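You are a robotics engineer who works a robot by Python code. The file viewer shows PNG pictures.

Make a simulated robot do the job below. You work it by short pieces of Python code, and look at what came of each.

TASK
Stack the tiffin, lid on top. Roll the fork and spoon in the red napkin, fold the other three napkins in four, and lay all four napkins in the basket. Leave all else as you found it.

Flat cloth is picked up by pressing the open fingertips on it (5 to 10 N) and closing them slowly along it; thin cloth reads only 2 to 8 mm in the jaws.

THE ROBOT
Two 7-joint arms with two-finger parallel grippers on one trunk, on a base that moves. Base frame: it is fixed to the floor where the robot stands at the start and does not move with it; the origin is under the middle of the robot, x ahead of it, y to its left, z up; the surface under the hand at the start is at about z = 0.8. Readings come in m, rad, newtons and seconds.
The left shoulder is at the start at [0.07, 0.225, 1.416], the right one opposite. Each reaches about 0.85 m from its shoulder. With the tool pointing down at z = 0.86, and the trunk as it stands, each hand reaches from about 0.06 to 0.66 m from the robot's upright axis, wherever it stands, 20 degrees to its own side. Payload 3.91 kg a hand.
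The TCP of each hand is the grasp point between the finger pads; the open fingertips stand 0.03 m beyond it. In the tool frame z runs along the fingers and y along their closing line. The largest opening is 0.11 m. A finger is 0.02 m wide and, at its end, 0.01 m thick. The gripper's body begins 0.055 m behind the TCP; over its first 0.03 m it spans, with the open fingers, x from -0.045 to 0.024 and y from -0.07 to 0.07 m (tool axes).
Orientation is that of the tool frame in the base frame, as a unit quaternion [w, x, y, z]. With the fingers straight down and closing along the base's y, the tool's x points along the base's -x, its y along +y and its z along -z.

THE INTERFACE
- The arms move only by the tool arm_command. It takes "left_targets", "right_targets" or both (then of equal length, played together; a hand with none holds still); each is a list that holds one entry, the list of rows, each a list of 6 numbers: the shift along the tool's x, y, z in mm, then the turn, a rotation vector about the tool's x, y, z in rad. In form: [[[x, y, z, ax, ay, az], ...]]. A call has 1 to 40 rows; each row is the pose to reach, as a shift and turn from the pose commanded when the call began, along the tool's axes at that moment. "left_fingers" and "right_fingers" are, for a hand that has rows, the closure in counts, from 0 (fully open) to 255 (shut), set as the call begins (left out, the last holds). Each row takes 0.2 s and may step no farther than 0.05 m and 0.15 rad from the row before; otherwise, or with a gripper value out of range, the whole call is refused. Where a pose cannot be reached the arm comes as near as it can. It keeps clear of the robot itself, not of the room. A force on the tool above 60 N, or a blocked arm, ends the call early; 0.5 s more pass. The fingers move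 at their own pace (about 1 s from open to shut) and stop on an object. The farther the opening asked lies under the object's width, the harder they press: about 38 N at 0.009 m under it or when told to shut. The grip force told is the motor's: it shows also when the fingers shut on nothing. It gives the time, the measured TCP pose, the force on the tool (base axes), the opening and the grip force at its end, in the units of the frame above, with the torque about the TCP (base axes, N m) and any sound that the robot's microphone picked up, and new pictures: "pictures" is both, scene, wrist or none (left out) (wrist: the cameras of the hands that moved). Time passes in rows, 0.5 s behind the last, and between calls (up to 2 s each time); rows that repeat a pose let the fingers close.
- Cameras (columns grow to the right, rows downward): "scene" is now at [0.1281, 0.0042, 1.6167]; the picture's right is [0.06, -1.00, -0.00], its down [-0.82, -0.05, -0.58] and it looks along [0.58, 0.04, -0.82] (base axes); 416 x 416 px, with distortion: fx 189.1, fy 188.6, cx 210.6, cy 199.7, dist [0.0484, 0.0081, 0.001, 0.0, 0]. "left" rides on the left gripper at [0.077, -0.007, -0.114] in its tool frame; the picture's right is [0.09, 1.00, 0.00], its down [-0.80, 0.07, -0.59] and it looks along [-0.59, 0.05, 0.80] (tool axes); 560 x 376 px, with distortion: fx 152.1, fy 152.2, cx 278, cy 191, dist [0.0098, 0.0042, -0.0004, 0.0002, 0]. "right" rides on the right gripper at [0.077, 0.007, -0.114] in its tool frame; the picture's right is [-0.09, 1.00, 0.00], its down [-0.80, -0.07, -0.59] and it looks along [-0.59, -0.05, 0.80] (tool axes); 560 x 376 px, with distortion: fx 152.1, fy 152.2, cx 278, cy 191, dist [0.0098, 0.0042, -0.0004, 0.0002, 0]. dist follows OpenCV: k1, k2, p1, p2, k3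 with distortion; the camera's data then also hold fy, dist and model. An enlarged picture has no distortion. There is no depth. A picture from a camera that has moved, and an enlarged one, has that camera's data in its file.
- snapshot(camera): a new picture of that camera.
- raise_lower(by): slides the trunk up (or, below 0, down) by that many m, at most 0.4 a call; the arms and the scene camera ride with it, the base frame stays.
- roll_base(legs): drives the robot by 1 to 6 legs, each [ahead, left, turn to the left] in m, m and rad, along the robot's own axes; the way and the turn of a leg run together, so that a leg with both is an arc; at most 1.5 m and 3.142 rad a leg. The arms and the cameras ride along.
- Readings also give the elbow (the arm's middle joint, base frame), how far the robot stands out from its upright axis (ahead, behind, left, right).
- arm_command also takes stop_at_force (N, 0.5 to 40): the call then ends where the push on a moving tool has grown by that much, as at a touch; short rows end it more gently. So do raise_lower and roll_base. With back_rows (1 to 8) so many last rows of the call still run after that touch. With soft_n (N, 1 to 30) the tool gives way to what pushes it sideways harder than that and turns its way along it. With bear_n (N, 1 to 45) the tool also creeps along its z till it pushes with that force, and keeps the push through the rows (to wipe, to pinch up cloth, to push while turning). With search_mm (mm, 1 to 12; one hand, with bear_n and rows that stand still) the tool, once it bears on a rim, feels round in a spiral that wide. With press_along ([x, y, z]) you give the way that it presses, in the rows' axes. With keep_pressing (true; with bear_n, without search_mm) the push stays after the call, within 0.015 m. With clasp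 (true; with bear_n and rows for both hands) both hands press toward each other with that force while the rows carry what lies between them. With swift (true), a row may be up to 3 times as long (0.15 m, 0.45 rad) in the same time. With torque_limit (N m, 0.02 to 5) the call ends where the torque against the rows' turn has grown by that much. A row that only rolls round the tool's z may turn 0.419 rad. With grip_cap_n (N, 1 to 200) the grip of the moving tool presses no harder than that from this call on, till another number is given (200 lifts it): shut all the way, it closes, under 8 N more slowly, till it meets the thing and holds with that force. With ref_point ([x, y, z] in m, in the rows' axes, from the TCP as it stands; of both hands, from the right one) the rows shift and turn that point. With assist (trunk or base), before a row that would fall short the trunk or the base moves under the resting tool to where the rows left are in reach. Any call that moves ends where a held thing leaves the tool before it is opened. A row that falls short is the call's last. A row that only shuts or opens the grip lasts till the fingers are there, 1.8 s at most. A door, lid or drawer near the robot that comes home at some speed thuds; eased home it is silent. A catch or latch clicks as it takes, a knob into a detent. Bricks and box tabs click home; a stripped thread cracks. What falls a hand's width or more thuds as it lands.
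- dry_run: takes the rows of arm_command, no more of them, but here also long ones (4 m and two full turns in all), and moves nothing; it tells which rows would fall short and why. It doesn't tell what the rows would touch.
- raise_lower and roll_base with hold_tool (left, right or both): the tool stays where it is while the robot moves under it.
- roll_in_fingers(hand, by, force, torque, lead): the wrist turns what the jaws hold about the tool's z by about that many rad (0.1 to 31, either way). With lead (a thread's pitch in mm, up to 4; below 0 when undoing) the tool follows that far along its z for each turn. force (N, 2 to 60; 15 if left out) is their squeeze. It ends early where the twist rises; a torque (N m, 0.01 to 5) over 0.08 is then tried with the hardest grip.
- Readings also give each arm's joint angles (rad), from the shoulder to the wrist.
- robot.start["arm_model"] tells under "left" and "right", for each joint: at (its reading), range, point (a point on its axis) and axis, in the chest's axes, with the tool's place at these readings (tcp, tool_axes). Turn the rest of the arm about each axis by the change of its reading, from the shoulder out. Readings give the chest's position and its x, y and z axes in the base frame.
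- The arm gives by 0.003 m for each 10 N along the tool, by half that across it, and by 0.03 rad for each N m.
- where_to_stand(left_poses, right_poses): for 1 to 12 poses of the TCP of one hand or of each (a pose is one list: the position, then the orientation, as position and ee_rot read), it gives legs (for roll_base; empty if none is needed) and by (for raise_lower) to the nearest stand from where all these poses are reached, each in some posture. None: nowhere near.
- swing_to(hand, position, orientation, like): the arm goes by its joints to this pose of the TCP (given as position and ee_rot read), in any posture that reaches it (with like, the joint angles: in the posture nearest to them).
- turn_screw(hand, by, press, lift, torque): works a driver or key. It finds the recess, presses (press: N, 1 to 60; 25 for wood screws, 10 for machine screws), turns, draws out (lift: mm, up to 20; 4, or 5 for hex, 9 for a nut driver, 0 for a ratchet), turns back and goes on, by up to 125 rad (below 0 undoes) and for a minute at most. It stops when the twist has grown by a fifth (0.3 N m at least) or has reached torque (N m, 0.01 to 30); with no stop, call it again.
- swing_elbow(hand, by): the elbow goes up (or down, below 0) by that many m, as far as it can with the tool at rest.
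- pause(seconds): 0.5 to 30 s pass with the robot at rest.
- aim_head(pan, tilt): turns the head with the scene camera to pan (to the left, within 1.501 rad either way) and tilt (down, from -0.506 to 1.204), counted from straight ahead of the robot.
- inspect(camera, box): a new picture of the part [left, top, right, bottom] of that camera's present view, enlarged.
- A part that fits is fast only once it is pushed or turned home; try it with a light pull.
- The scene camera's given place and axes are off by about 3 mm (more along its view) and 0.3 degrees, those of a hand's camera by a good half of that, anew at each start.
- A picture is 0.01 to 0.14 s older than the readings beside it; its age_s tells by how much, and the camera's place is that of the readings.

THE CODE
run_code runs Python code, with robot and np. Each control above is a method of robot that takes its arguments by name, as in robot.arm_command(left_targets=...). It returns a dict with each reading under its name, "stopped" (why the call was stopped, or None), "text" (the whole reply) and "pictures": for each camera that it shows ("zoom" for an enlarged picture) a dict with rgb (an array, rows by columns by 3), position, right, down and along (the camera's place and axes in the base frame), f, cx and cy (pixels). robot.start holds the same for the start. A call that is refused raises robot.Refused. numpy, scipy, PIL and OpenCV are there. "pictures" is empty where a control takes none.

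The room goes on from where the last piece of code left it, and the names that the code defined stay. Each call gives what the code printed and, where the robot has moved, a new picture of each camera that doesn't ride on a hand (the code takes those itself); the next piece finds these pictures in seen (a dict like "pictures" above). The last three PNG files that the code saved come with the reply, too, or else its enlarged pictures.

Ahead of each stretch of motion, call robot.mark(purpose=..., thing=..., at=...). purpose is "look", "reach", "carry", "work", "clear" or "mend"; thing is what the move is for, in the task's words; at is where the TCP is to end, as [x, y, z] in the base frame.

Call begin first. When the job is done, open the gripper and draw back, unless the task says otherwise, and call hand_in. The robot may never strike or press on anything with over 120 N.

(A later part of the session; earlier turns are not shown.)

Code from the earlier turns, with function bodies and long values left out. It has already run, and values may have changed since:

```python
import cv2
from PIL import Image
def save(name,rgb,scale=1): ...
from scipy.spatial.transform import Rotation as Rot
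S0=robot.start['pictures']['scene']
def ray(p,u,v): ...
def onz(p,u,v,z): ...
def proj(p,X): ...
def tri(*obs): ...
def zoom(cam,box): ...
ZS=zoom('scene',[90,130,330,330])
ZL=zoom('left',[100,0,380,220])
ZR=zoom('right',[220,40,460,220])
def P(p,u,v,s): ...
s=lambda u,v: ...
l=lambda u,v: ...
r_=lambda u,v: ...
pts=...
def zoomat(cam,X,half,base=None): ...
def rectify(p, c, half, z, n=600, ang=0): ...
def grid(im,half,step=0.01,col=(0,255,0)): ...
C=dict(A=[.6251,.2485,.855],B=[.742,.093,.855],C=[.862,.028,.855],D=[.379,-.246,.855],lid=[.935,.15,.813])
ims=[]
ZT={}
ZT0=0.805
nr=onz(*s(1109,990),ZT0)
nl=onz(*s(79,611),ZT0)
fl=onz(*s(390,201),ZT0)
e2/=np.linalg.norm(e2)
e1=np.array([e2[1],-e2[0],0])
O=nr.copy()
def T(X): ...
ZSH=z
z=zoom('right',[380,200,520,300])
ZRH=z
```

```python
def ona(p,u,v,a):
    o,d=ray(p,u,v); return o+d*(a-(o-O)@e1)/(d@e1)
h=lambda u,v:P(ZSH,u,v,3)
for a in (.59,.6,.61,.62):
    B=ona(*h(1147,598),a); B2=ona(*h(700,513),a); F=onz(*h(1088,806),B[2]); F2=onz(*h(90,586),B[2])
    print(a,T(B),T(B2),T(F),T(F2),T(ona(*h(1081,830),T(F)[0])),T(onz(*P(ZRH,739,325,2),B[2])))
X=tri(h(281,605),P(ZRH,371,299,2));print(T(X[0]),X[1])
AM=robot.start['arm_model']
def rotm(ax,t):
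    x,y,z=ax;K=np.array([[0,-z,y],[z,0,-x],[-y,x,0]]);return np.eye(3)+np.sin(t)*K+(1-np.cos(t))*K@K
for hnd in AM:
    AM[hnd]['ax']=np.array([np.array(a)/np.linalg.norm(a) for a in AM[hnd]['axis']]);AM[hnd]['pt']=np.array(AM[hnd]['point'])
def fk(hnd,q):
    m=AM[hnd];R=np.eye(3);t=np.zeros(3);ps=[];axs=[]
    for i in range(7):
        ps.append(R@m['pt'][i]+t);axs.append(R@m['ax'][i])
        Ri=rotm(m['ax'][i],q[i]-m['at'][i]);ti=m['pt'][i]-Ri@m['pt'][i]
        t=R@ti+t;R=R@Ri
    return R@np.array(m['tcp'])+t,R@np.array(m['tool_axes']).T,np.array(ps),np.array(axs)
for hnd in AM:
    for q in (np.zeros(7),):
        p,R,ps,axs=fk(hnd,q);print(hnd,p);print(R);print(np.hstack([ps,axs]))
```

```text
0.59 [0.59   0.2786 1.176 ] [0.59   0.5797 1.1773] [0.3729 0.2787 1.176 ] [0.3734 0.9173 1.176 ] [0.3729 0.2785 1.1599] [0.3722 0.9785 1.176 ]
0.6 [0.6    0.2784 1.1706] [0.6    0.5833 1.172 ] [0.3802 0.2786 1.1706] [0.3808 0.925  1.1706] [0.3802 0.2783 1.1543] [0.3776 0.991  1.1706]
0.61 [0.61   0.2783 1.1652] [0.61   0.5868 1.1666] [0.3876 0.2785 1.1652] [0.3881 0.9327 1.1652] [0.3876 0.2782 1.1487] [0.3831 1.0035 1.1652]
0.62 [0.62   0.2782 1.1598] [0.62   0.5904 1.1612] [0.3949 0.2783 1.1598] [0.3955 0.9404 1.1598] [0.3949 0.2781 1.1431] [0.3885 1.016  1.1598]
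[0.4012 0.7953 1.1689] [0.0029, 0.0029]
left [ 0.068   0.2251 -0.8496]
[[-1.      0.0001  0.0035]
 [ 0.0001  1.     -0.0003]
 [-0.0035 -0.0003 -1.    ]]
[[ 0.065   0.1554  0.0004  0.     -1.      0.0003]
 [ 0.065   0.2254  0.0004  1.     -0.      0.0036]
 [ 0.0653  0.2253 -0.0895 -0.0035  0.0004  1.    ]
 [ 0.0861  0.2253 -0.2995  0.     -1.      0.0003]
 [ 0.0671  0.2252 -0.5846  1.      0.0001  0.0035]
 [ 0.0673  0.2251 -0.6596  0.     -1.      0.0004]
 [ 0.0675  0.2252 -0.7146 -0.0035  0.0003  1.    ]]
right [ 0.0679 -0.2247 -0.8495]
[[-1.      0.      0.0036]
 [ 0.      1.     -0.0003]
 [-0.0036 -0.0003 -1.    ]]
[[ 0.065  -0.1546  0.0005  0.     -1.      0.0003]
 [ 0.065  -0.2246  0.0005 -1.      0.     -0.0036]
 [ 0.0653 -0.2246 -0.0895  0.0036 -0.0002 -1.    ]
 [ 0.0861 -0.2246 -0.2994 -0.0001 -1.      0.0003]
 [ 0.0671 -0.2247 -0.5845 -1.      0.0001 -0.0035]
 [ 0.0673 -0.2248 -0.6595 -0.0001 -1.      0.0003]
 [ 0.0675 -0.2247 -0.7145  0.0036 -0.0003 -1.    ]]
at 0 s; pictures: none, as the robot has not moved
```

```python
zl=zoom('scene',[60,0,200,140]); zr=zoom('scene',[276,20,416,160])
def Rq(q): return Rot.from_quat([q[1],q[2],q[3],q[0]]).as_matrix()
def qR(R):
    x,y,z,w=Rot.from_matrix(R).as_quat(); return [float(w),float(x),float(y),float(z)]
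st=robot.start
def draw(p,pts,sc,col=(0,255,0),im=None,lab=None):
    if im is None: im=np.array(Image.fromarray(p['rgb'].astype(np.uint8)).resize((int(p['rgb'].shape[1]*sc),int(p['rgb'].shape[0]*sc)),Image.LANCZOS))
    for i,(u,v) in enumerate(proj(p,pts)):
        c=(int(round((u+.5)*sc-.5)),int(round((v+.5)*sc-.5)))
        if abs(c[0])<1e4 and abs(c[1])<1e4:
            cv2.circle(im,c,2,col,-1)
            if lab is not None: cv2.putText(im,str(lab[i]),(c[0]+4,c[1]-4),0,.45,col,1)
    return im
tp=np.array([[0,0,0],[.01,.055,.03],[-.01,.055,.03],[.01,-.055,.03],[-.01,-.055,.03],[.01,-.065,.03],[.024,.07,-.055],[.024,-.07,-.055],[.024,-.07,-.085],[.024,.07,-.085],[.077,0,-.114],[.1,0,-.114],[.1,0,-.16],[0,0,-.19]])
save('a.png',draw(zl,tp@Rq(st['left_ee_rot']).T+st['left_position'],2.5,lab=range(20)))
save('b.png',draw(zr,tp@Rq(st['right_ee_rot']).T+st['right_position'],2.5,lab=range(20)))
print(robot.dry_run(left_targets=[[[0,0,100,0,0,0],[-200,0,500,0,0,0]]])['text'])
```

```text
left hand would fall short: row 2 (row 2: joint 3 at its end (1 is at the shoulder); short by 0.086 m and 0.0 rad; the last pose is in reach with the trunk moved by -0.1 m; with assist the robot looks for a place from which the rows are in reach)
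at 0 s; pictures: scene, a.png, b.png
```

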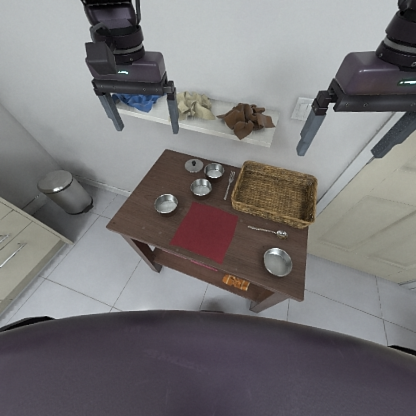

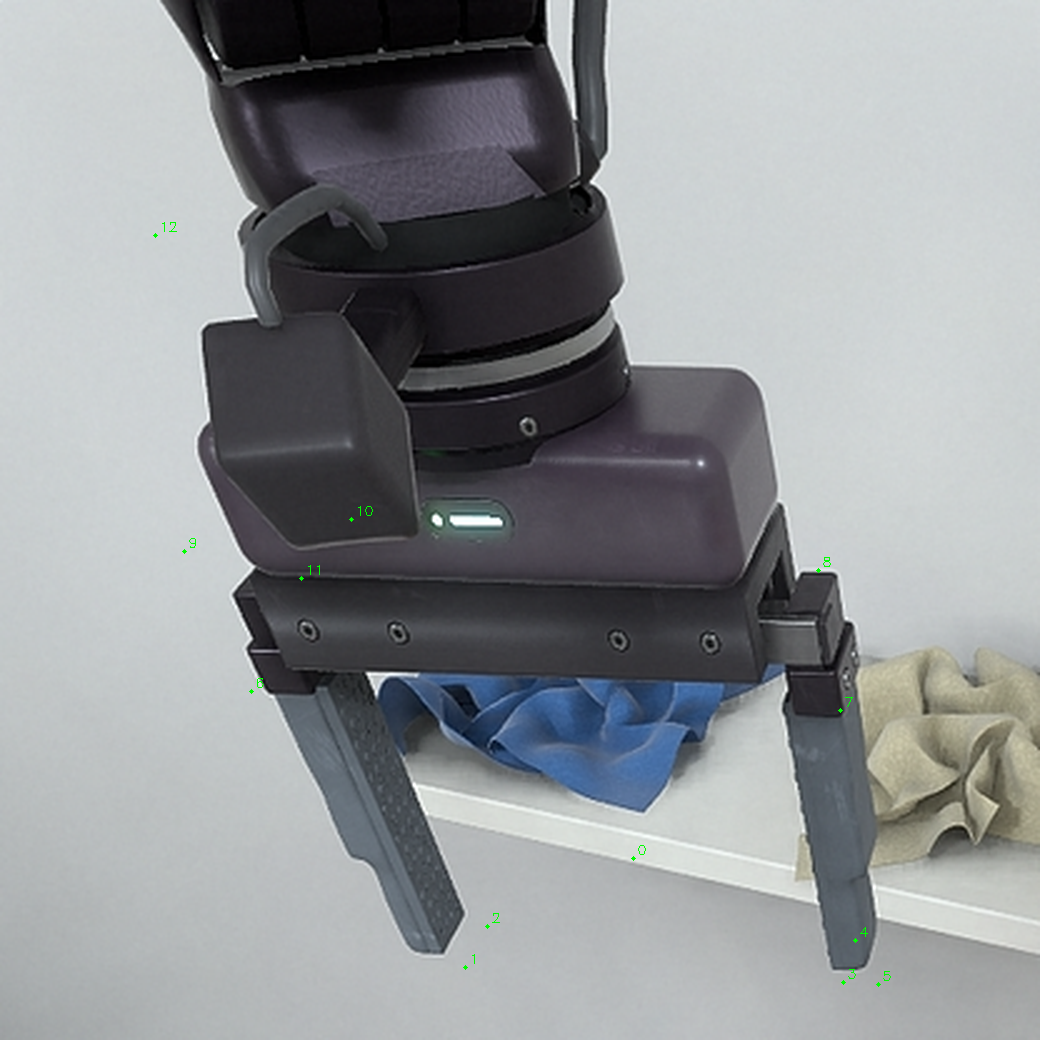

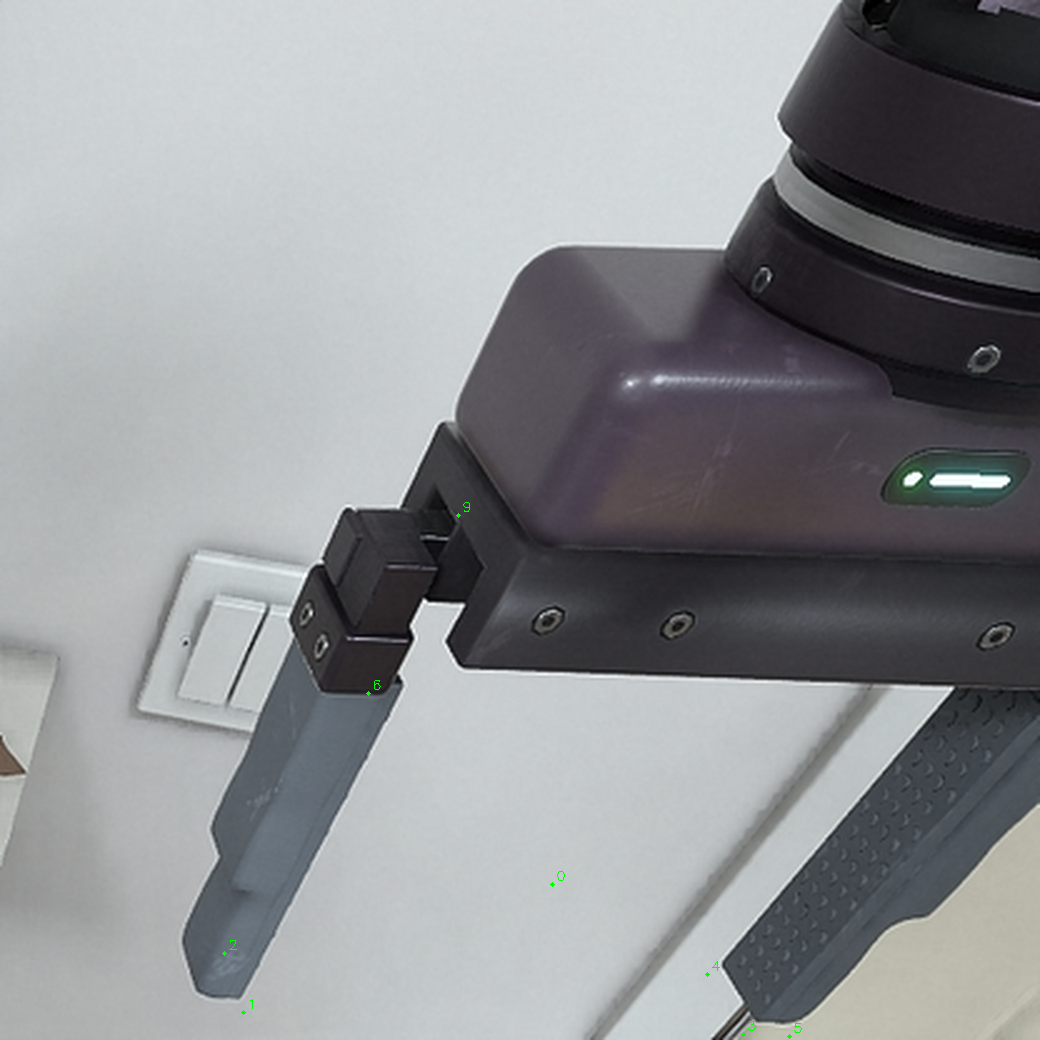

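```python
src = r'''
import numpy as np, cv2
from scipy.spatial.transform import Rotation as Rot, Slerp
E=np.array([e1,e2,[0,0,1.]]).T           # table axes -> base
def W(x): return O+E@np.array(x,float)
def Tt(X): return (np.array(X,float)-O)@E
def Rz(d): return Rot.from_euler('z',d,degrees=True).as_matrix()
def Rv(ax,d): ax=np.array(ax,float); return Rot.from_rotvec(ax/np.linalg.norm(ax)*np.radians(d)).as_matrix()
RD=np.diag([-1.,1,-1])
def ori(yaw=0,tilt=0,tdir=None):
    """table-frame orientation: fingers down, turned by yaw; fingers then lean by tilt toward heading tdir (default yaw)"""
    if tdir is None: tdir=yaw
    d=np.radians(tdir); return Rv([np.sin(d),-np.cos(d),0],tilt)@Rz(yaw)@RD
RNG={h:np.array(AM[h]['range']) for h in AM}
def ik(hnd,p,R,q0,n=80,marg=0.03,qref=None):
    q=np.array(q0,float);lo=RNG[hnd][:,0]+marg;hi=RNG[hnd][:,1]-marg
    for i in range(n):
        pp,RR,ps,axs=fk(hnd,q)
        e=np.r_[p-pp,.25*Rot.from_matrix(R@RR.T).as_rotvec()]
        if np.linalg.norm(e)<2e-4 and (qref is None or i>25): break
        J=np.vstack([np.cross(axs,pp-ps).T,.25*axs.T])
        w=np.ones(7)
        for _ in range(2):
            Jw=J*w; Ji=Jw.T@np.linalg.inv(Jw@Jw.T+1e-4*np.eye(6)); dq=Ji@e
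            if qref is not None and i<25: dq+=w*((np.eye(7)-Ji@Jw)@(.3*(qref-q)))
            bad=((q<=lo+1e-6)&(dq<0))|((q>=hi-1e-6)&(dq>0))
            if not bad.any(): break
            w[bad]=0
        m=np.abs(dq).max()
        if m>.3: dq*=.3/m
        q=np.clip(q+dq,lo,hi)
    return q,float(np.linalg.norm(e))
class Ch:  # chest pose in table frame
    def __init__(s,p,R=np.eye(3)): s.p=np.array(p,float); s.R=np.array(R)
    def to(s,p,R): return s.R.T@(np.array(p)-s.p), s.R.T@R
def chest_of(r): return Ch(Tt(r['chest position']),E.T@np.array(r['chest axes']).T)
def handpts(width=0.11):
    w=width/2; L=[]
    for sy in (-1,1):
        for z in (.026,0,-.03,-.05): L.append([0,sy*(w+.005),z,.007])
        for x in (-.01,.01): L.append([x,sy*(w+.004),.028,.002])
        for x in (-.037,.016):
            for z in (-.063,-.105): L.append([x,sy*.058,z,.012]); L.append([x,0,z,.012])
        L.append([0,sy*(w+.008),-.063,.012])
    L+= [[.087,0,-.127,.027],[.06,0,-.15,.02],[0,0,-.135,.042],[0,0,-.19,.048]]
    return np.array(L)
def bodypts(hnd,q,ch,width=0.11):
    p,R,ps,axs=fk(hnd,q); H=handpts(width)
    pts=[H[:,:3]@R.T+p]; rad=[H[:,3]]
    for a,b,r in ((ps[5],ps[4],.048),(ps[4],ps[3],.05),(ps[3],ps[1],.055)):
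        t=np.linspace(0,1,6)[:,None]; pts.append(a+(b-a)*t); rad.append(np.full(6,r))
    return np.vstack(pts)@ch.R.T+ch.p,np.concatenate(rad)
def sdbox(X,lo,hi):
    c=(np.array(lo)+hi)/2;h=(np.array(hi)-lo)/2;d=np.abs(X-c)-h
    return np.linalg.norm(np.maximum(d,0),axis=1)+np.minimum(d.max(1),0)
def sdcyl(X,c,r,z0,z1):
    d=np.stack([np.linalg.norm(X[:,:2]-np.array(c[:2]),axis=1)-r,np.abs(X[:,2]-(z0+z1)/2)-(z1-z0)/2],1)
    return np.linalg.norm(np.maximum(d,0),axis=1)+np.minimum(d.max(1),0)
def clear_pts(X,r,skipf=0):
    out={}
    for k,o in OBS.items():
        d=(sdbox(X,*o[1:]) if o[0]=='b' else sdcyl(X,*o[1:]))-r
        kk=k.rstrip('0123456789'); out[kk]=min(out.get(kk,9),float(d.min()))
    return out
def clearance(hnd,q,ch,width=0.11): return clear_pts(*bodypts(hnd,q,ch,width))
def fmt(c,lim=.06): return {k:round(v,3) for k,v in c.items() if v<lim}
def sols(hnd,p,R,ch,n=30,seed=0):
    rs=np.random.RandomState(seed);out=[];pc,Rc=ch.to(p,R)
    for i in range(n):
        q0=np.array([rs.uniform(-.5,2),rs.uniform(0,1.5),rs.uniform(-1.5,1),rs.uniform(.3,2),0,rs.uniform(-1.5,0),rs.uniform(-2.5,2.5)])
        q,e=ik(hnd,pc,Rc,q0)
        if e<1e-3: out.append(q)
    return out
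def margin(hnd,q): return float(np.minimum(q-RNG[hnd][:,0],RNG[hnd][:,1]-q).min())
'''
exec(src)
ZTAB=0.805
OBS={'table':('b',[0,0,.77],[.595,.897,ZTAB]),'shelf':('b',[.375,.275,1.152],[.6,1.0,1.173]),'wall':('b',[.6,-2,0],[.8,3,3])}
print('basket rim',[ (T(x[0]),x[1]) for x in (tri(s(737,470),l(492,474),r_(447,505)),tri(s(1165,592),l(130,372),r_(112,452)),tri(s(1184,352),l(168,578),r_(108,655)))])
ch=Ch([-.28,.52,1.25])
def best(hnd,p,R,ch,width=.04,n=20):
    S=sols(hnd,p,R,ch,n)
    if not S: return None
    S.sort(key=lambda q:-margin(hnd,q)); q=S[0]
    return q,round(margin(hnd,q),2),fmt(clearance(hnd,q,ch,width)),(fk(hnd,q)[2][3]@ch.R.T+ch.p)
for nm,hnd,p,R in [('A','left',[.187,.669+.054,.862],ori(0,30)),('B','left',[.341,.6,.862],ori(0,30)),('C','left',[.477,.577,.862],ori(0,30)),
   ('lid','left',[.512,.662,.86],ori(0,35)),('S0','left',[.34,.854,.862],ori(0,30)),('S3','left',[.34,.854,1.0],ori(0,30)),('D','right',[.091,.119-.054,.862],ori(0,30)),
   ('DS','right',[.34+.03,.8-.045,1.0],ori(35,30)),('fork','right',[.40,.41,.84],ori(0,25)),('forkL','left',[.40,.41,.84],ori(0,25))]:
    print(nm,best(hnd,p,R,ch))
```

```text
basket rim [(array([0.2816, 0.3712, 0.8907]), [0.0077, 0.0102, 0.005]), (array([0.2981, 0.009 , 0.8869]), [0.0023, 0.0037, 0.0014]), (array([0.5504, 0.0149, 0.9074]), [0.0021, 0.0039, 0.0018])]
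A (array([ 0.6285,  0.9794, -1.0335,  1.9939, -0.9505, -0.8849,  2.0565]), 0.52, {'table': 0.026}, array([-0.0995,  0.9848,  1.1099]))
B (array([ 0.6751,  0.282 , -0.7345,  1.3149, -0.7854, -1.1211,  1.457 ]), 0.68, {'table': 0.026}, array([-0.0202,  0.8159,  1.0325]))
C (array([ 1.0856, -0.1883, -0.4377,  0.2529, -0.1253, -0.8365,  0.5603]), 0.21, {'table': 0.026}, array([0.0532, 0.6809, 1.1307]))
lid None
S0 (array([ 0.3628,  0.3215,  0.1135,  1.3635, -0.8118, -1.1024,  0.6884]), 0.65, {'table': 0.026}, array([-0.0948,  0.8423,  0.9924]))
S3 (array([ 1.8589,  0.9805, -2.0509,  1.5657, -0.8964, -0.1253,  2.1448]), 0.51, {'shelf': 0.058}, array([-0.0383,  0.9847,  1.2938]))
D (array([ 1.0735,  1.7888, -1.7771,  2.0265, -0.3626, -0.242 ,  1.6146]), 0.49, {'table': 0.026}, array([-0.2572, -0.0017,  1.2687]))
DS None
fork (array([ 0.9224,  0.2146, -0.8503,  0.8637, -0.8358, -0.8714,  1.4497]), 0.62, {'table': 0.003}, array([0.0298, 0.2462, 1.0829]))
forkL None
at 0 s; pictures: none, as the robot has not moved
```

```python
OBS['basket']=('b',[.275,-.005,.8],[.575,.39,.898])
def tcp_of(tip,R,back=.03): return np.array(tip,float)-R[:,2]*back
for cp in ([-.265,.55,1.2],[-.265,.55,1.15],[-.265,.52,1.2]):
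  ch=Ch(cp);print(cp)
  for nm,hnd,p,R in [('A','left',[.187,.669+.054,.835],ori(0,25)),('C','left',[.477,.577,.835],ori(0,25)),('Cup','left',[.477,.577,.9],ori(0,25)),
   ('lid30','left',[.512,.662,.825],ori(0,30)),('lid35','left',[.512,.662,.825],ori(0,35)),('S0','left',[.33,.854,.835],ori(0,25)),('S3','left',[.33,.854,.99],ori(0,25)),('Slid','left',[.33,.8,1.03],ori(0,35)),('D','right',[.091,.119-.054,.835],ori(0,30)),
   ('DS','right',[.33+.03,.8-.045,.99],ori(35,30)),('DS2','right',[.33+.03,.8-.045,.9],ori(35,30)),('DS0','right',[.33,.8-.054,.835],ori(0,30,35)),('DL','left',[.091+.04,.119+.035,.835],ori(-50,30))]:
    print(nm,best(hnd,tcp_of(p,R),R,ch,n=12))
```

```text
[-0.265, 0.55, 1.2]
A (array([-0.1034,  0.261 , -0.3928,  2.1764,  0.5496, -1.5885, -0.0819]), 0.34, {'table': 0.026}, array([-0.2107,  0.8453,  0.9082]))
C (array([ 1.052 , -0.1211, -0.5349,  0.5522, -0.4854, -1.1016,  0.9478]), 0.28, {'table': 0.026}, array([0.0665, 0.729 , 1.0692]))
Cup (array([ 1.1159, -0.1052, -0.4736,  0.6389, -0.6876, -1.2249,  1.0942]), 0.3, {'shelf': 0.001}, array([0.0754, 0.7348, 1.0867]))
lid30 (array([ 1.0374,  0.0141, -0.5239,  0.5474, -0.4585, -0.949 ,  0.8413]), 0.42, {'table': 0.015}, array([0.0677, 0.7696, 1.0637]))
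lid35 (array([ 1.1672,  0.1353, -1.0842,  0.5949, -0.7063, -0.6345,  1.464 ]), 0.54, {'table': 0.014, 'shelf': 0.054}, array([0.0796, 0.7983, 1.0923]))
S0 (array([ 1.3131,  0.9971, -1.5352,  1.5761, -1.0016, -0.356 ,  2.0377]), 0.46, {'table': 0.026}, array([-0.026 ,  1.0165,  1.1559]))
S3 (array([ 0.5448,  0.0086,  0.2149,  1.7997, -0.0469, -1.9112, -0.1704]), 0.1, {}, array([-0.027 ,  0.7822,  0.9546]))
Slid (array([ 0.4899,  0.0186,  0.0409,  1.957 ,  0.0861, -1.8413, -0.1215]), 0.17, {}, array([-0.0403,  0.7817,  0.9457]))
D (array([ 0.3826,  2.0303, -1.2266,  2.1154, -0.172 , -0.081 ,  1.7378]), 0.4, {'table': 0.025}, array([-0.2375,  0.0482,  1.3107]))
DS (array([ 1.2403, -0.3714, -0.6193,  0.7078, -1.1348, -1.0883,  1.288 ]), 0.03, {'shelf': 0.017}, array([0.066 , 0.4451, 1.1275]))
DS2 (array([ 1.0123, -0.3323, -0.689 ,  0.7874, -0.8089, -1.0853,  0.9954]), 0.07, {}, array([0.0457, 0.4353, 1.0664]))
DS0 (array([ 0.9846, -0.2093, -0.997 ,  0.8817, -0.8618, -0.8893,  1.8854]), 0.19, {'table': 0.019}, array([0.0481, 0.4042, 1.05  ]))
DL None
[-0.265, 0.55, 1.15]
A (array([-0.0267,  0.2766, -0.363 ,  2.2595,  0.4165, -1.7476,  0.0365]), 0.25, {'table': 0.026}, array([-0.188 ,  0.8504,  0.8595]))
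C (array([ 1.0888, -0.1067, -0.4822,  0.6387, -0.6262, -1.2085,  1.0441]), 0.29, {'table': 0.026}, array([0.0721, 0.7342, 1.0293]))
Cup (array([ 1.1829, -0.1195, -0.3954,  0.6516, -0.8031, -1.3152,  1.1579]), 0.28, {'shelf': 0.003}, array([0.0822, 0.732 , 1.0562]))
lid30 (array([ 1.189 ,  0.0751, -0.7308,  0.5457, -0.7943, -0.8746,  1.2453]), 0.48, {'table': 0.015, 'shelf': 0.055}, array([0.0844, 0.7846, 1.0534]))
lid35 (array([ 1.1721,  0.1683, -0.9272,  0.7084, -0.8011, -0.7753,  1.4356]), 0.57, {'table': 0.014}, array([0.0801, 0.8099, 1.0466]))
S0 (array([ 1.7247,  0.9873, -1.939 ,  1.652 , -0.9801, -0.1981,  2.2046]), 0.49, {'table': 0.026}, array([-0.0202,  1.0155,  1.1716]))
S3 (array([ 2.4503,  0.7927, -2.4856,  1.7172, -0.9521,  0.2249,  2.4223]), 0.08, {}, array([-0.0486,  0.9805,  1.3098]))
Slid (array([ 2.5412,  0.7601, -2.4489,  1.8829, -0.9067,  0.0721,  2.6006]), 0.12, {}, array([-0.0602,  0.9728,  1.3289]))
D (array([ 0.6084,  2.1316, -1.2503,  2.1879, -0.357 , -0.0149,  1.7565]), 0.33, {'table': 0.025}, array([-0.2773,  0.0613,  1.2716]))
DS (array([ 1.5116, -0.3714, -0.843 ,  0.5623, -1.3035, -0.7646,  1.563 ]), 0.03, {'shelf': 0.017}, array([0.0745, 0.4482, 1.1485]))
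DS2 (array([ 1.0576, -0.3714, -0.5652,  0.8126, -0.903 , -1.1999,  1.0187]), 0.03, {}, array([0.0489, 0.4443, 1.0307]))
DS0 (array([ 0.9957, -0.2372, -0.8467,  0.9376, -0.986 , -1.0179,  1.9006]), 0.16, {'table': 0.019}, array([0.0495, 0.4105, 1.0058]))
DL None
[-0.265, 0.52, 1.2]
A (array([-0.1751, -0.0573,  0.075 ,  2.1885, -0.5578, -1.5791,  0.4633]), 0.32, {'table': 0.026}, array([-0.2315,  0.7296,  0.9018]))
C (array([ 1.0428, -0.0426, -0.5541,  0.6095, -0.6179, -1.083 ,  1.0496]), 0.36, {'table': 0.026, 'shelf': 0.056}, array([0.0676, 0.7221, 1.0653]))
Cup (array([ 1.0943, -0.0416, -0.454 ,  0.6964, -0.7815, -1.2237,  1.1407]), 0.36, {'shelf': 0.0}, array([0.0747, 0.7241, 1.08  ]))
lid30 (array([ 1.024 ,  0.0758, -0.5145,  0.5854, -0.5217, -0.9369,  0.8646]), 0.48, {'table': 0.015}, array([0.0657, 0.7583, 1.0603]))
lid35 (array([ 1.1668,  0.2068, -1.1044,  0.6401, -0.7312, -0.5973,  1.4818]), 0.61, {'table': 0.014, 'shelf': 0.052}, array([0.0773, 0.7895, 1.0928]))
S0 (array([ 0.3947,  0.0432,  0.4519,  1.5499, -0.9882, -1.5047,  0.5365]), 0.44, {'table': 0.026}, array([-0.0673,  0.767 ,  0.9314]))
S3 (array([ 0.5636,  0.0286,  0.2784,  1.7738, -0.0266, -1.9074, -0.2547]), 0.1, {}, array([-0.0228,  0.7594,  0.9579]))
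Slid (array([ 0.5044, -0.0201,  0.1642,  1.9461, -0.0117, -1.8412, -0.1542]), 0.17, {}, array([-0.0368,  0.7426,  0.9479]))
D (array([ 0.3206,  2.0296, -1.1666,  2.1915, -0.1664, -0.1626,  1.7758]), 0.32, {'table': 0.025}, array([-0.2296,  0.0183,  1.3134]))
DS None
DS2 None
DS0 (array([ 1.0457, -0.3119, -1.0451,  0.7265, -0.8143, -0.8335,  1.8863]), 0.09, {'table': 0.019}, array([0.048 , 0.4039, 1.0696]))
DL None
at 0 s; pictures: none, as the robot has not moved
```

```python
def wallgrip(c,yaw,side,tilt,ztip,R0=.0535,dep=.022):
    # pads pinch the wall on the side (+1 left / -1 right of heading yaw); the middle of the overlap is on the closing line through the tin's centre
    R=ori(yaw,tilt); n=Rz(yaw)@np.array([0,side,0.]); f=Rz(yaw)@np.array([1.,0,0])
    tip=np.array([c[0],c[1],ztip])+n*R0+f*(dep/2*np.tan(np.radians(tilt)))
    return tcp_of(tip,R),R
for cp in ([-.265,.56,1.22],[-.265,.59,1.22]):
  ch=Ch(cp);print(cp)
  SX=[.32,.79]
  for nm,hnd,(p,R) in [('DS%d,%d,%d'%(y,sd,t),'right',wallgrip(SX,y,sd,t,.835)) for y,sd,t in ((0,-1,25),(20,-1,25),(35,-1,25),(-20,-1,20),(-55,-1,0))]+[
   ('C','left',wallgrip([.477,.523],-10,1,30,.835)),('Cup','left',wallgrip([.477,.523],-10,1,30,.86)),('B','left',wallgrip([.341,.546],-10,1,30,.835)),
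   ('S3','left',wallgrip(SX,-10,1,30,.99)),('lid',"left",(tcp_of([.512,.662,.825],ori(-5,33)),ori(-5,33)))]:
    print(nm,best(hnd,p,R,ch,n=12))
ch=chest_of(st); ch.p[2]=1.25; print(ch.p)
for y in (0,16,30): print(best('right',*wallgrip([.091,.119],y,-1,25,.835),ch))
print(robot.where_to_stand(right_poses=[list(W(wallgrip(SX,20,-1,25,.835)[0]))+qR(E@ori(20,25))])['text'])
```

```text
[-0.265, 0.56, 1.22]
DS0,-1,25 (array([ 0.8138, -0.3622, -0.859 ,  0.8297, -0.291 , -1.3354,  1.1953]), 0.04, {'table': 0.026}, array([0.0096, 0.4559, 1.0417]))
DS20,-1,25 (array([ 1.073 , -0.3226, -1.0352,  0.623 , -0.8622, -0.9067,  1.4991]), 0.08, {'table': 0.026}, array([0.0505, 0.4468, 1.0971]))
DS35,-1,25 (array([ 1.0772, -0.3412, -0.9151,  0.5249, -0.8152, -0.8234,  1.0974]), 0.06, {'table': 0.026}, array([0.0505, 0.4507, 1.1007]))
DS-20,-1,20 None
DS-55,-1,0 None
C (array([ 1.0277, -0.1301, -0.5366,  0.4972, -0.3869, -0.9235,  0.7019]), 0.27, {'table': 0.025}, array([0.0629, 0.7363, 1.083 ]))
Cup (array([ 1.1619, -0.0841, -0.7817,  0.4503, -0.682 , -0.8032,  1.1041]), 0.32, {'table': 0.05, 'shelf': 0.024}, array([0.0792, 0.7461, 1.1161]))
B (array([ 0.5848,  0.1641, -0.5698,  1.3978, -0.8016, -1.2199,  1.1952]), 0.57, {'table': 0.025}, array([-0.0207,  0.8237,  0.9821]))
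S3 (array([ 0.4754, -0.0785,  0.2379,  1.8344,  0.0751, -1.8   , -0.4655]), 0.21, {'shelf': 0.058}, array([-0.0448,  0.7665,  0.9636]))
lid (array([ 0.9796,  0.0227, -0.5399,  0.5773, -0.4123, -0.8567,  0.7474]), 0.42, {'table': 0.014}, array([0.0593, 0.7819, 1.0683]))
[-0.265, 0.59, 1.22]
DS0,-1,25 (array([ 1.0219, -0.2719, -1.0364,  0.77  , -0.9804, -1.1165,  1.9461]), 0.13, {'table': 0.026}, array([0.0484, 0.4626, 1.0817]))
DS20,-1,25 (array([ 1.0134, -0.2134, -0.9922,  0.7878, -0.9179, -0.9631,  1.5126]), 0.19, {'table': 0.026}, array([0.0521, 0.4453, 1.0774]))
DS35,-1,25 (array([ 1.0137, -0.2296, -0.8883,  0.7018, -0.8839, -0.8756,  1.1315]), 0.17, {'table': 0.026}, array([0.0521, 0.4488, 1.0795]))
DS-20,-1,20 None
DS-55,-1,0 None
C (array([ 1.1054, -0.2245, -0.5487,  0.3259, -0.3223, -0.8675,  0.6808]), 0.18, {'table': 0.025}, array([0.0674, 0.7384, 1.1064]))
Cup (array([ 1.1043, -0.1842, -0.5784,  0.4337, -0.4286, -0.9324,  0.7906]), 0.22, {'table': 0.05, 'shelf': 0.044}, array([0.0696, 0.7497, 1.1046]))
B (array([ 0.7298,  0.1765, -0.7589,  1.3152, -0.9105, -1.1356,  1.4639]), 0.56, {'table': 0.025}, array([0.0101, 0.8545, 1.0089]))
S3 (array([ 0.4525, -0.0788,  0.154 ,  1.8512,  0.0787, -1.7931, -0.3869]), 0.21, {'shelf': 0.058}, array([-0.0504,  0.7948,  0.9604]))
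lid (array([ 1.0056, -0.0471, -0.5491,  0.5108, -0.3476, -0.8549,  0.7205]), 0.35, {'table': 0.014}, array([0.0623, 0.7908, 1.0755]))
[-0.3414  0.25    1.25  ]
(array([-0.3894,  0.7669,  0.0845,  2.2513, -1.2088, -1.0704,  1.9409]), 0.26, {'table': 0.026}, array([-0.2176, -0.1659,  1.0438]))
(array([-0.4212,  1.0137,  0.05  ,  2.2199, -1.0125, -0.7996,  1.7139]), 0.29, {'table': 0.026}, array([-0.1886, -0.2052,  1.098 ]))
(array([-0.3867,  1.147 ,  0.0004,  2.1659, -0.9351, -0.5973,  1.5223]), 0.35, {'table': 0.026}, array([-0.1659, -0.2176,  1.1283]))
legs: [[0.15, 0.225, 0.0], [0.0, 0.0, 0.262]]
by: -0.2
at 0 s; pictures: scene
```

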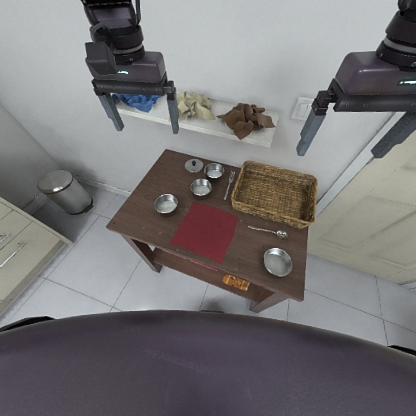

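```python
HEAD=np.arctan2(e1[1],e1[0])
last=dict(robot.start)
def leg_to(a,b,hd=0):
    x,y,h=last['robot x, y, heading']; tgt=W([a,b,0]); th=HEAD+np.radians(hd)-h
    d=(Rz(-np.degrees(h))@(tgt-[x,y,0]))[:2]
    if abs(th)<1e-3: return [float(d[0]),float(d[1]),float(th)]
    V=np.array([[np.sin(th),-(1-np.cos(th))],[1-np.cos(th),np.sin(th)]])/th
    v=np.linalg.solve(V,d); return [float(v[0]),float(v[1]),float(th)]
def mark(purpose,thing,at): robot.mark(purpose=purpose,thing=thing,at=[float(x) for x in W(at)])
pD,RDg=wallgrip([.091,.119],0,-1,25,.835)
mark('reach','tiffin',pD)
lg=leg_to(-.268,.58);print(lg)
r=robot.roll_base(legs=[lg]); last.update(r); print(r['text'])
print(Tt(list(r['robot x, y, heading'][:2])+[0]),np.degrees(r['robot x, y, heading'][2]-HEAD))
S1=r['pictures']['scene']
```

```text
[0.12603048110904658, 0.31839225044396813, -0.2889072955178409]
clock: 2.9
left_position: [0.6828, 0.3113, 1.3877]
left_ee_rot: [-0.001, 0.145, 0.989, -0.001]
left_ft_force: [-1.3, -0.2, 0.8]
left_ft_torque: [-0.06, -0.29, 0.15]
left_grip_width: 0.11
left_grip_force: 0.1
left_joint angles: [2.62, 0.384, -2.32, 1.644, -1.302, 0.916, 2.581]
left_elbow: [0.476, 0.542, 1.655]
right_position: [0.4967, -0.0049, 1.4171]
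right_ee_rot: [-0.002, 0.144, 0.99, 0.0]
right_ft_force: [0.7, -0.5, -0.8]
right_ft_torque: [0.06, 0.03, 0.01]
right_grip_width: 0.11
right_grip_force: 0.2
right_joint angles: [-0.274, 2.553, 0.834, 1.943, -1.407, 0.969, 2.599]
right_elbow: [0.207, -0.111, 1.661]
trunk travel left (down, up): [-0.911, 0.029]
robot x, y, heading: [0.169, 0.2993, -0.293]
stands out: [0.54, 0.26, 0.4, 0.46]
chest position: [0.1757, 0.2952, 1.416]
chest axes: [[0.9581, -0.2864, -0.0043], [0.2864, 0.9581, -0.0007], [0.0043, -0.0006, 1.0]]
head pan, tilt: [0.063, 0.953]
[-0.2682  0.5837  0.    ] -0.46367781167432065
at 3 s; pictures: scene
```

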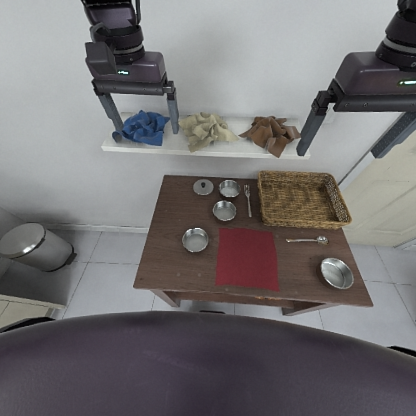

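```python
TC=dict(A=[.187,.669,.855],B=[.341,.546,.855],C=[.477,.523,.855],D=[.091,.119,.855],lid=[.512,.662,.813])
Z1={k:zoomat('scene',W(c),34,S1) for k,c in TC.items()}
Z1['nap']=zoomat('scene',W([.14,.44,.805]),45,S1)
for k,b in (('blue',.84),('beige',.62),('brown',.39)): Z1[k]=zoomat('scene',W([.48,b,1.19]),38,S1)
mark('reach','tiffin',pD)
r=robot.raise_lower(by=-.19); last.update(r); print(r['text'])
S2=robot.snapshot(camera='scene')['pictures']['scene']
Z2={k:zoomat('scene',W(c),34,S2) for k,c in TC.items()}
Z2['nap']=zoomat('scene',W([.14,.44,.805]),60,S2)
save('a.png',np.hstack([Z1[k]['rgb'] for k in ('blue','beige','brown')]),1.5)
save('b.png',S2['rgb'],2.5)
```

```text
clock: 5.8
left_position: [0.6811, 0.3106, 1.1993]
left_ee_rot: [0.0, 0.145, 0.989, 0.0]
left_ft_force: [-0.5, 0.4, 0.6]
left_ft_torque: [-0.05, -0.06, 0.12]
left_grip_width: 0.11
left_grip_force: 0.1
left_joint angles: [2.621, 0.38, -2.32, 1.639, -1.306, 0.92, 2.576]
left_elbow: [0.476, 0.541, 1.465]
right_position: [0.4949, -0.0056, 1.2282]
right_ee_rot: [-0.001, 0.145, 0.989, 0.001]
right_ft_force: [0.5, 0.0, -0.7]
right_ft_torque: [0.08, 0.07, -0.01]
right_grip_width: 0.11
right_grip_force: 0.0
right_joint angles: [-0.272, 2.557, 0.834, 1.936, -1.408, 0.972, 2.595]
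right_elbow: [0.207, -0.11, 1.471]
trunk travel left (down, up): [-0.721, 0.219]
robot x, y, heading: [0.169, 0.2992, -0.295]
stands out: [0.54, 0.26, 0.4, 0.46]
chest position: [0.1733, 0.2946, 1.2255]
chest axes: [[0.9581, -0.2866, -0.0032], [0.2866, 0.9581, 0.0003], [0.003, -0.0012, 1.0]]
head pan, tilt: [0.063, 0.953]
at 6 s; pictures: scene, a.png, b.png
```

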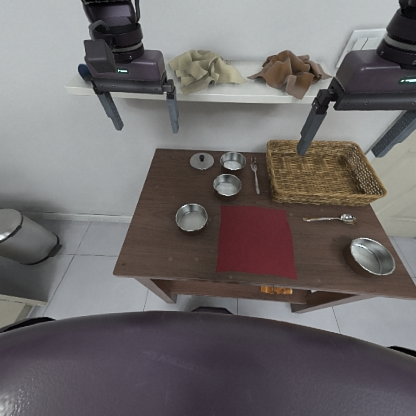

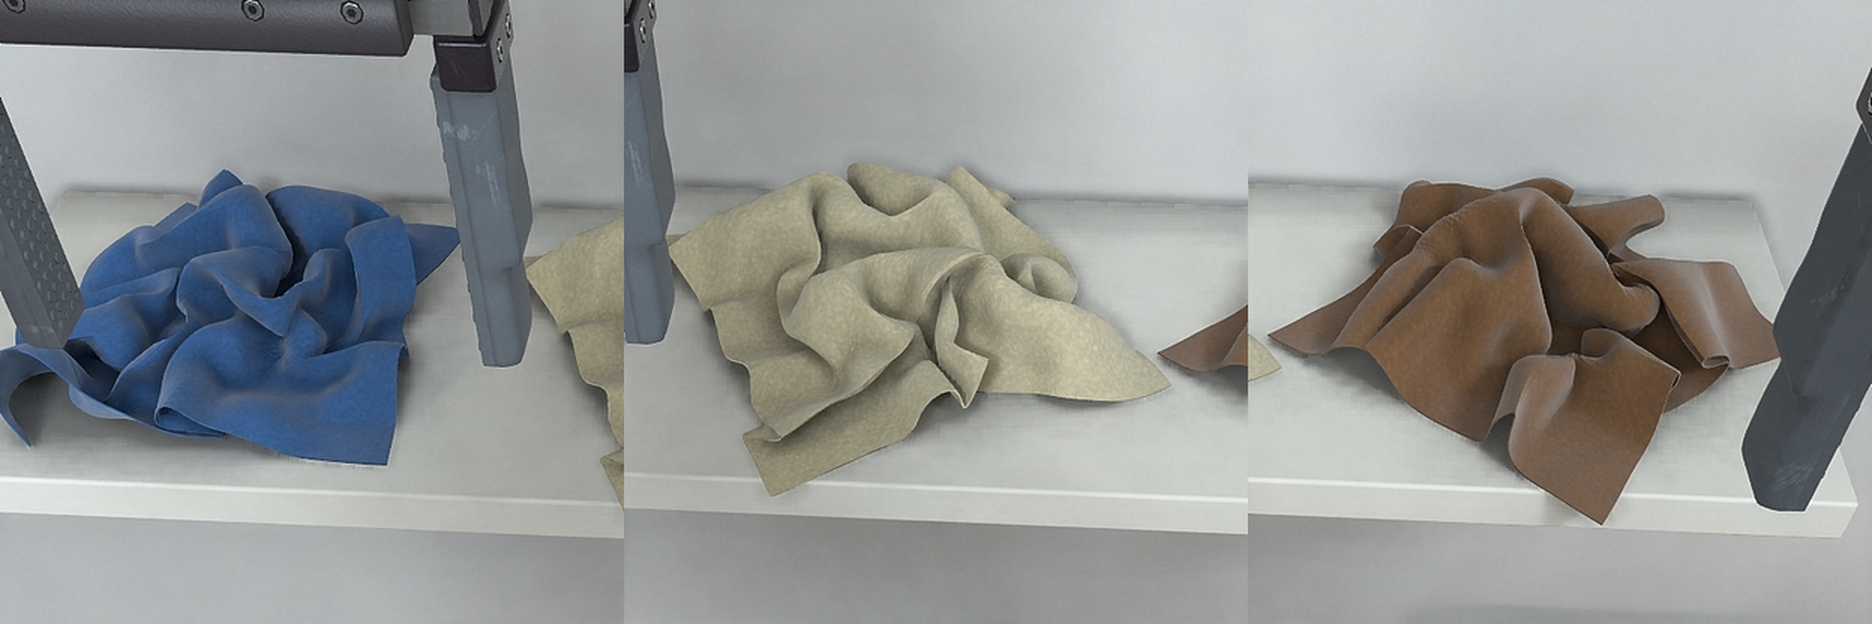

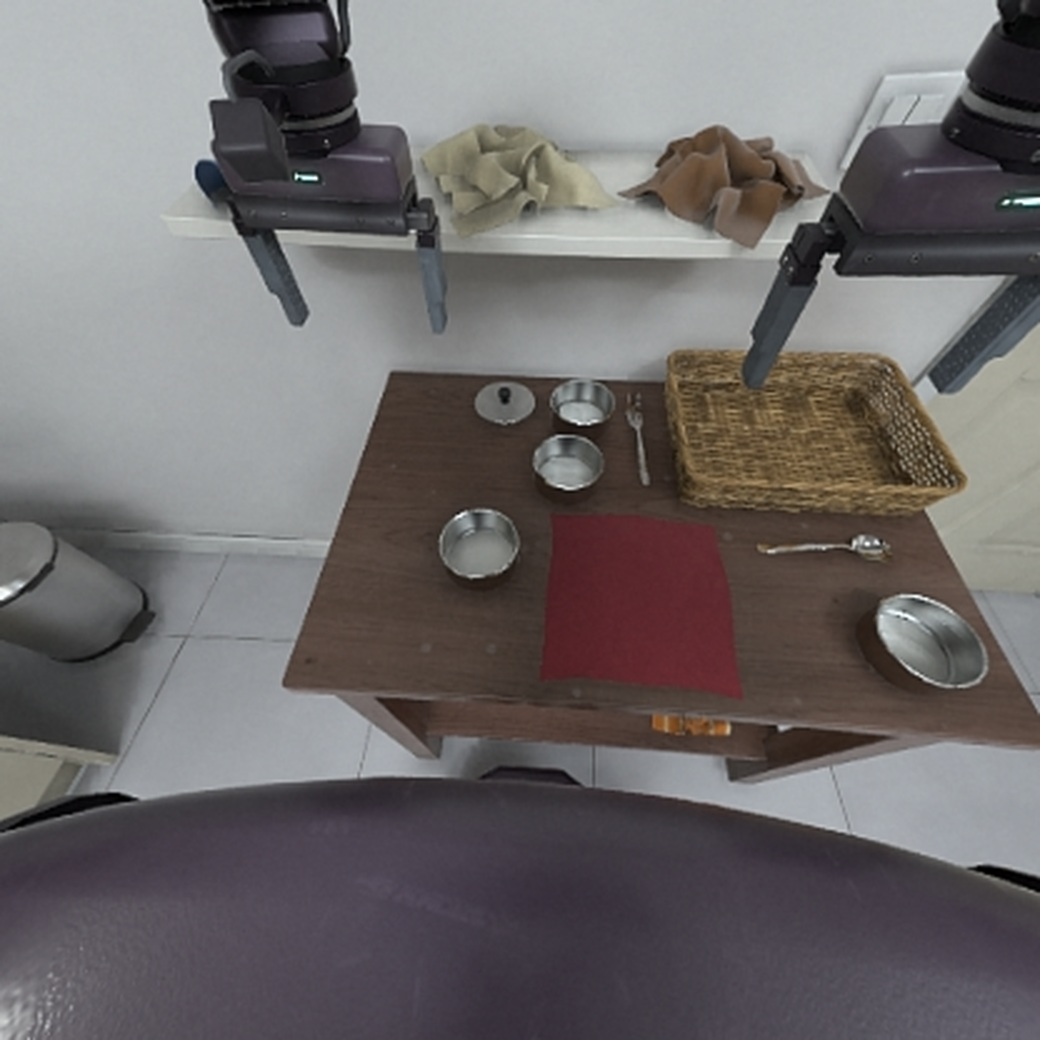

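```python
from scipy.optimize import least_squares
from scipy.ndimage import map_coordinates, gaussian_filter1d
def rimpts(p,c,R=.055,span=.009,n=72,chan=None):
    g=p['rgb'].astype(float)[...,2] if chan is None else chan
    th=np.linspace(0,2*np.pi,n,endpoint=False); rr=np.arange(R-span,R+span,.0002); out=[]
    for t in th:
        X=np.array([c[0]+rr*np.cos(t),c[1]+rr*np.sin(t),np.full_like(rr,c[2])]).T@E.T+O
        uv=proj(p,X)
        if uv.min()<1 or uv[:,0].max()>g.shape[1]-2 or uv[:,1].max()>g.shape[0]-2: continue
        v=map_coordinates(g,[uv[:,1],uv[:,0]],order=1); v=np.minimum(v,150)
        d=-gaussian_filter1d(v,2,order=1)
        good=np.where((d[1:-1]>d[:-2])&(d[1:-1]>=d[2:])&(d[1:-1]>max(.5*d.max(),2)))[0]
        if len(good): out.append(uv[good[-1]+1])
    return np.array(out)
def cal(p,x):
    B=np.array([p['right'],p['down'],p['along']]).T
    U,_,Vt=np.linalg.svd(B);B=U@Vt
    Bn=B@Rot.from_rotvec(x[:3]).as_matrix(); q=dict(p)
    q['position']=np.array(p['position'])+B@x[3:6]; q['right'],q['down'],q['along']=Bn.T; return q
def backz(p,uv,z):
    d=((uv[:,:1]-p['cx'])/p['f'])*p['right']+((uv[:,1:]-p['cy'])/p['f'])*p['down']+p['along']
    return (p['position']+d*((z-p['position'][2])/d[:,2:])-O)@E
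def fitcirc(p,c,R=None,it=3,span=.011):
    c=np.array(c,float);R_=R or .055
    for i in range(it):
        uv=rimpts(p,c,R_,span if i==0 else .004);X=backz(p,uv,c[2])[:,:2]
        s_=least_squares(lambda x:np.linalg.norm(X-x[:2],axis=1)-(R or x[2]),[c[0],c[1],R_],loss='cauchy',f_scale=.0005)
        c[:2]=s_.x[:2];R_=R or s_.x[2]
    return c,R_,uv,np.median(np.abs(s_.fun))
OB=[]
for vi,ZZ in enumerate((ZT,Z1,Z2)):
    for k in TC:
        c,R_,uv,e=fitcirc(ZZ[k],TC[k]); print(vi,k,c,round(R_,4),len(uv),round(e,5)); OB.append((k,ZZ[k],uv))
keys=list(TC)
def res(x):
    out=[]
    for k,p,uv in OB:
        i=keys.index(k); z=x[7] if k=='lid' else x[6]; R_=x[9] if k=='lid' else x[8]
        X=backz(cal(p,x[:6]),uv,z); out.append((np.linalg.norm(X[:,:2]-x[10+2*i:12+2*i],axis=1)-R_)/.0005/4)
    out.append(x[:3]/.005);out.append(x[3:6]/np.array([.003,.003,.006]))
    return np.concatenate(out)
x0=np.r_[np.zeros(6),.855,.813,.055,.055,np.concatenate([TC[k][:2] for k in keys])]
s_=least_squares(res,x0,loss='soft_l1');print(s_.x[:6],s_.x[6:10],s_.x[10:].reshape(-1,2),np.median(np.abs(s_.fun))*2,'mm')
print(np.sqrt(np.diag(np.linalg.inv(s_.jac.T@s_.jac)))[:12])
```

```text
0 A [0.1864 0.6699 0.855 ] 0.0553 72 0.00022
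0 B [0.3401 0.5474 0.855 ] 0.0551 72 0.00019
0 C [0.4762 0.5233 0.855 ] 0.0554 72 0.00017
0 D [0.0886 0.1204 0.855 ] 0.055 72 0.00021
0 lid [0.5119 0.6632 0.813 ] 0.055 72 0.00014
1 A [0.1863 0.67   0.855 ] 0.0551 72 0.00023
1 B [0.3403 0.5478 0.855 ] 0.055 72 0.00029
1 C [0.4764 0.5237 0.855 ] 0.0553 72 0.00013
1 D [0.0889 0.1211 0.855 ] 0.0553 72 0.0003
1 lid [0.5121 0.6634 0.813 ] 0.055 72 0.00012
2 A [0.1868 0.67   0.855 ] 0.0552 72 0.0002
2 B [0.3408 0.5474 0.855 ] 0.0552 72 0.00018
2 C [0.4771 0.5235 0.855 ] 0.0556 72 0.00023
2 D [0.0894 0.1205 0.855 ] 0.0554 72 0.00034
2 lid [0.5127 0.6631 0.813 ] 0.0551 72 0.00015
[-0.0015  0.0014  0.0006  0.0021 -0.0022  0.0092] [0.8514 0.8094 0.0549 0.0547] [[0.1914 0.667 ]
 [0.3443 0.545 ]
 [0.4795 0.5209]
 [0.0937 0.1201]
 [0.5152 0.6597]] 0.21919092034307017 mm
[0.0014 0.002  0.0028 0.0031 0.0039 0.0075 0.0074 0.0076 0.0001 0.0002 0.0025 0.0023]
at 6 s; pictures: none, as the robot has not moved
```

```python
def pose(r,h): return Tt(r[h+'_position']),E.T@Rq(r[h+'_ee_rot'])
def tool2w(r,h,pts): return np.atleast_2d(pts)@Rq(r[h+'_ee_rot']).T+r[h+'_position']
r=last; ims=[];ZF=[]
for h in ('left','right'):
    for sy in (1,-1):
        z=zoomat('scene',tool2w(r,h,[0,sy*.058,.015])[0],20,S2);ZF.append(z)
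        ims.append(draw(z,tool2w(r,h,[[.01,sy*.055,.03],[-.01,sy*.055,.03],[.01,sy*.055,0],[-.01,sy*.055,0],[.01,sy*.065,.03]]),1.5,lab=range(9)))
save('a.png',np.vstack([np.hstack(ims[:2]),np.hstack(ims[2:])]))
ims=[];ZFH=[]
for h in ('left','right'):
    b=robot.snapshot(camera=h)['pictures'][h]
    for sy in (-1,1):
        z=zoomat(h,tool2w(r,h,[0,sy*.058,.01])[0],45,b);ZFH.append(z)
        ims.append(draw(z,tool2w(r,h,[[.01,sy*.055,.03],[-.01,sy*.055,.03],[.01,sy*.055,0],[-.01,sy*.055,0],[.01,sy*.065,.03]]),1.25,lab=range(9)))
save('b.png',np.vstack([np.hstack(ims[:2]),np.hstack(ims[2:])]))
```

```text
at 6 s; pictures: a.png, b.png
```

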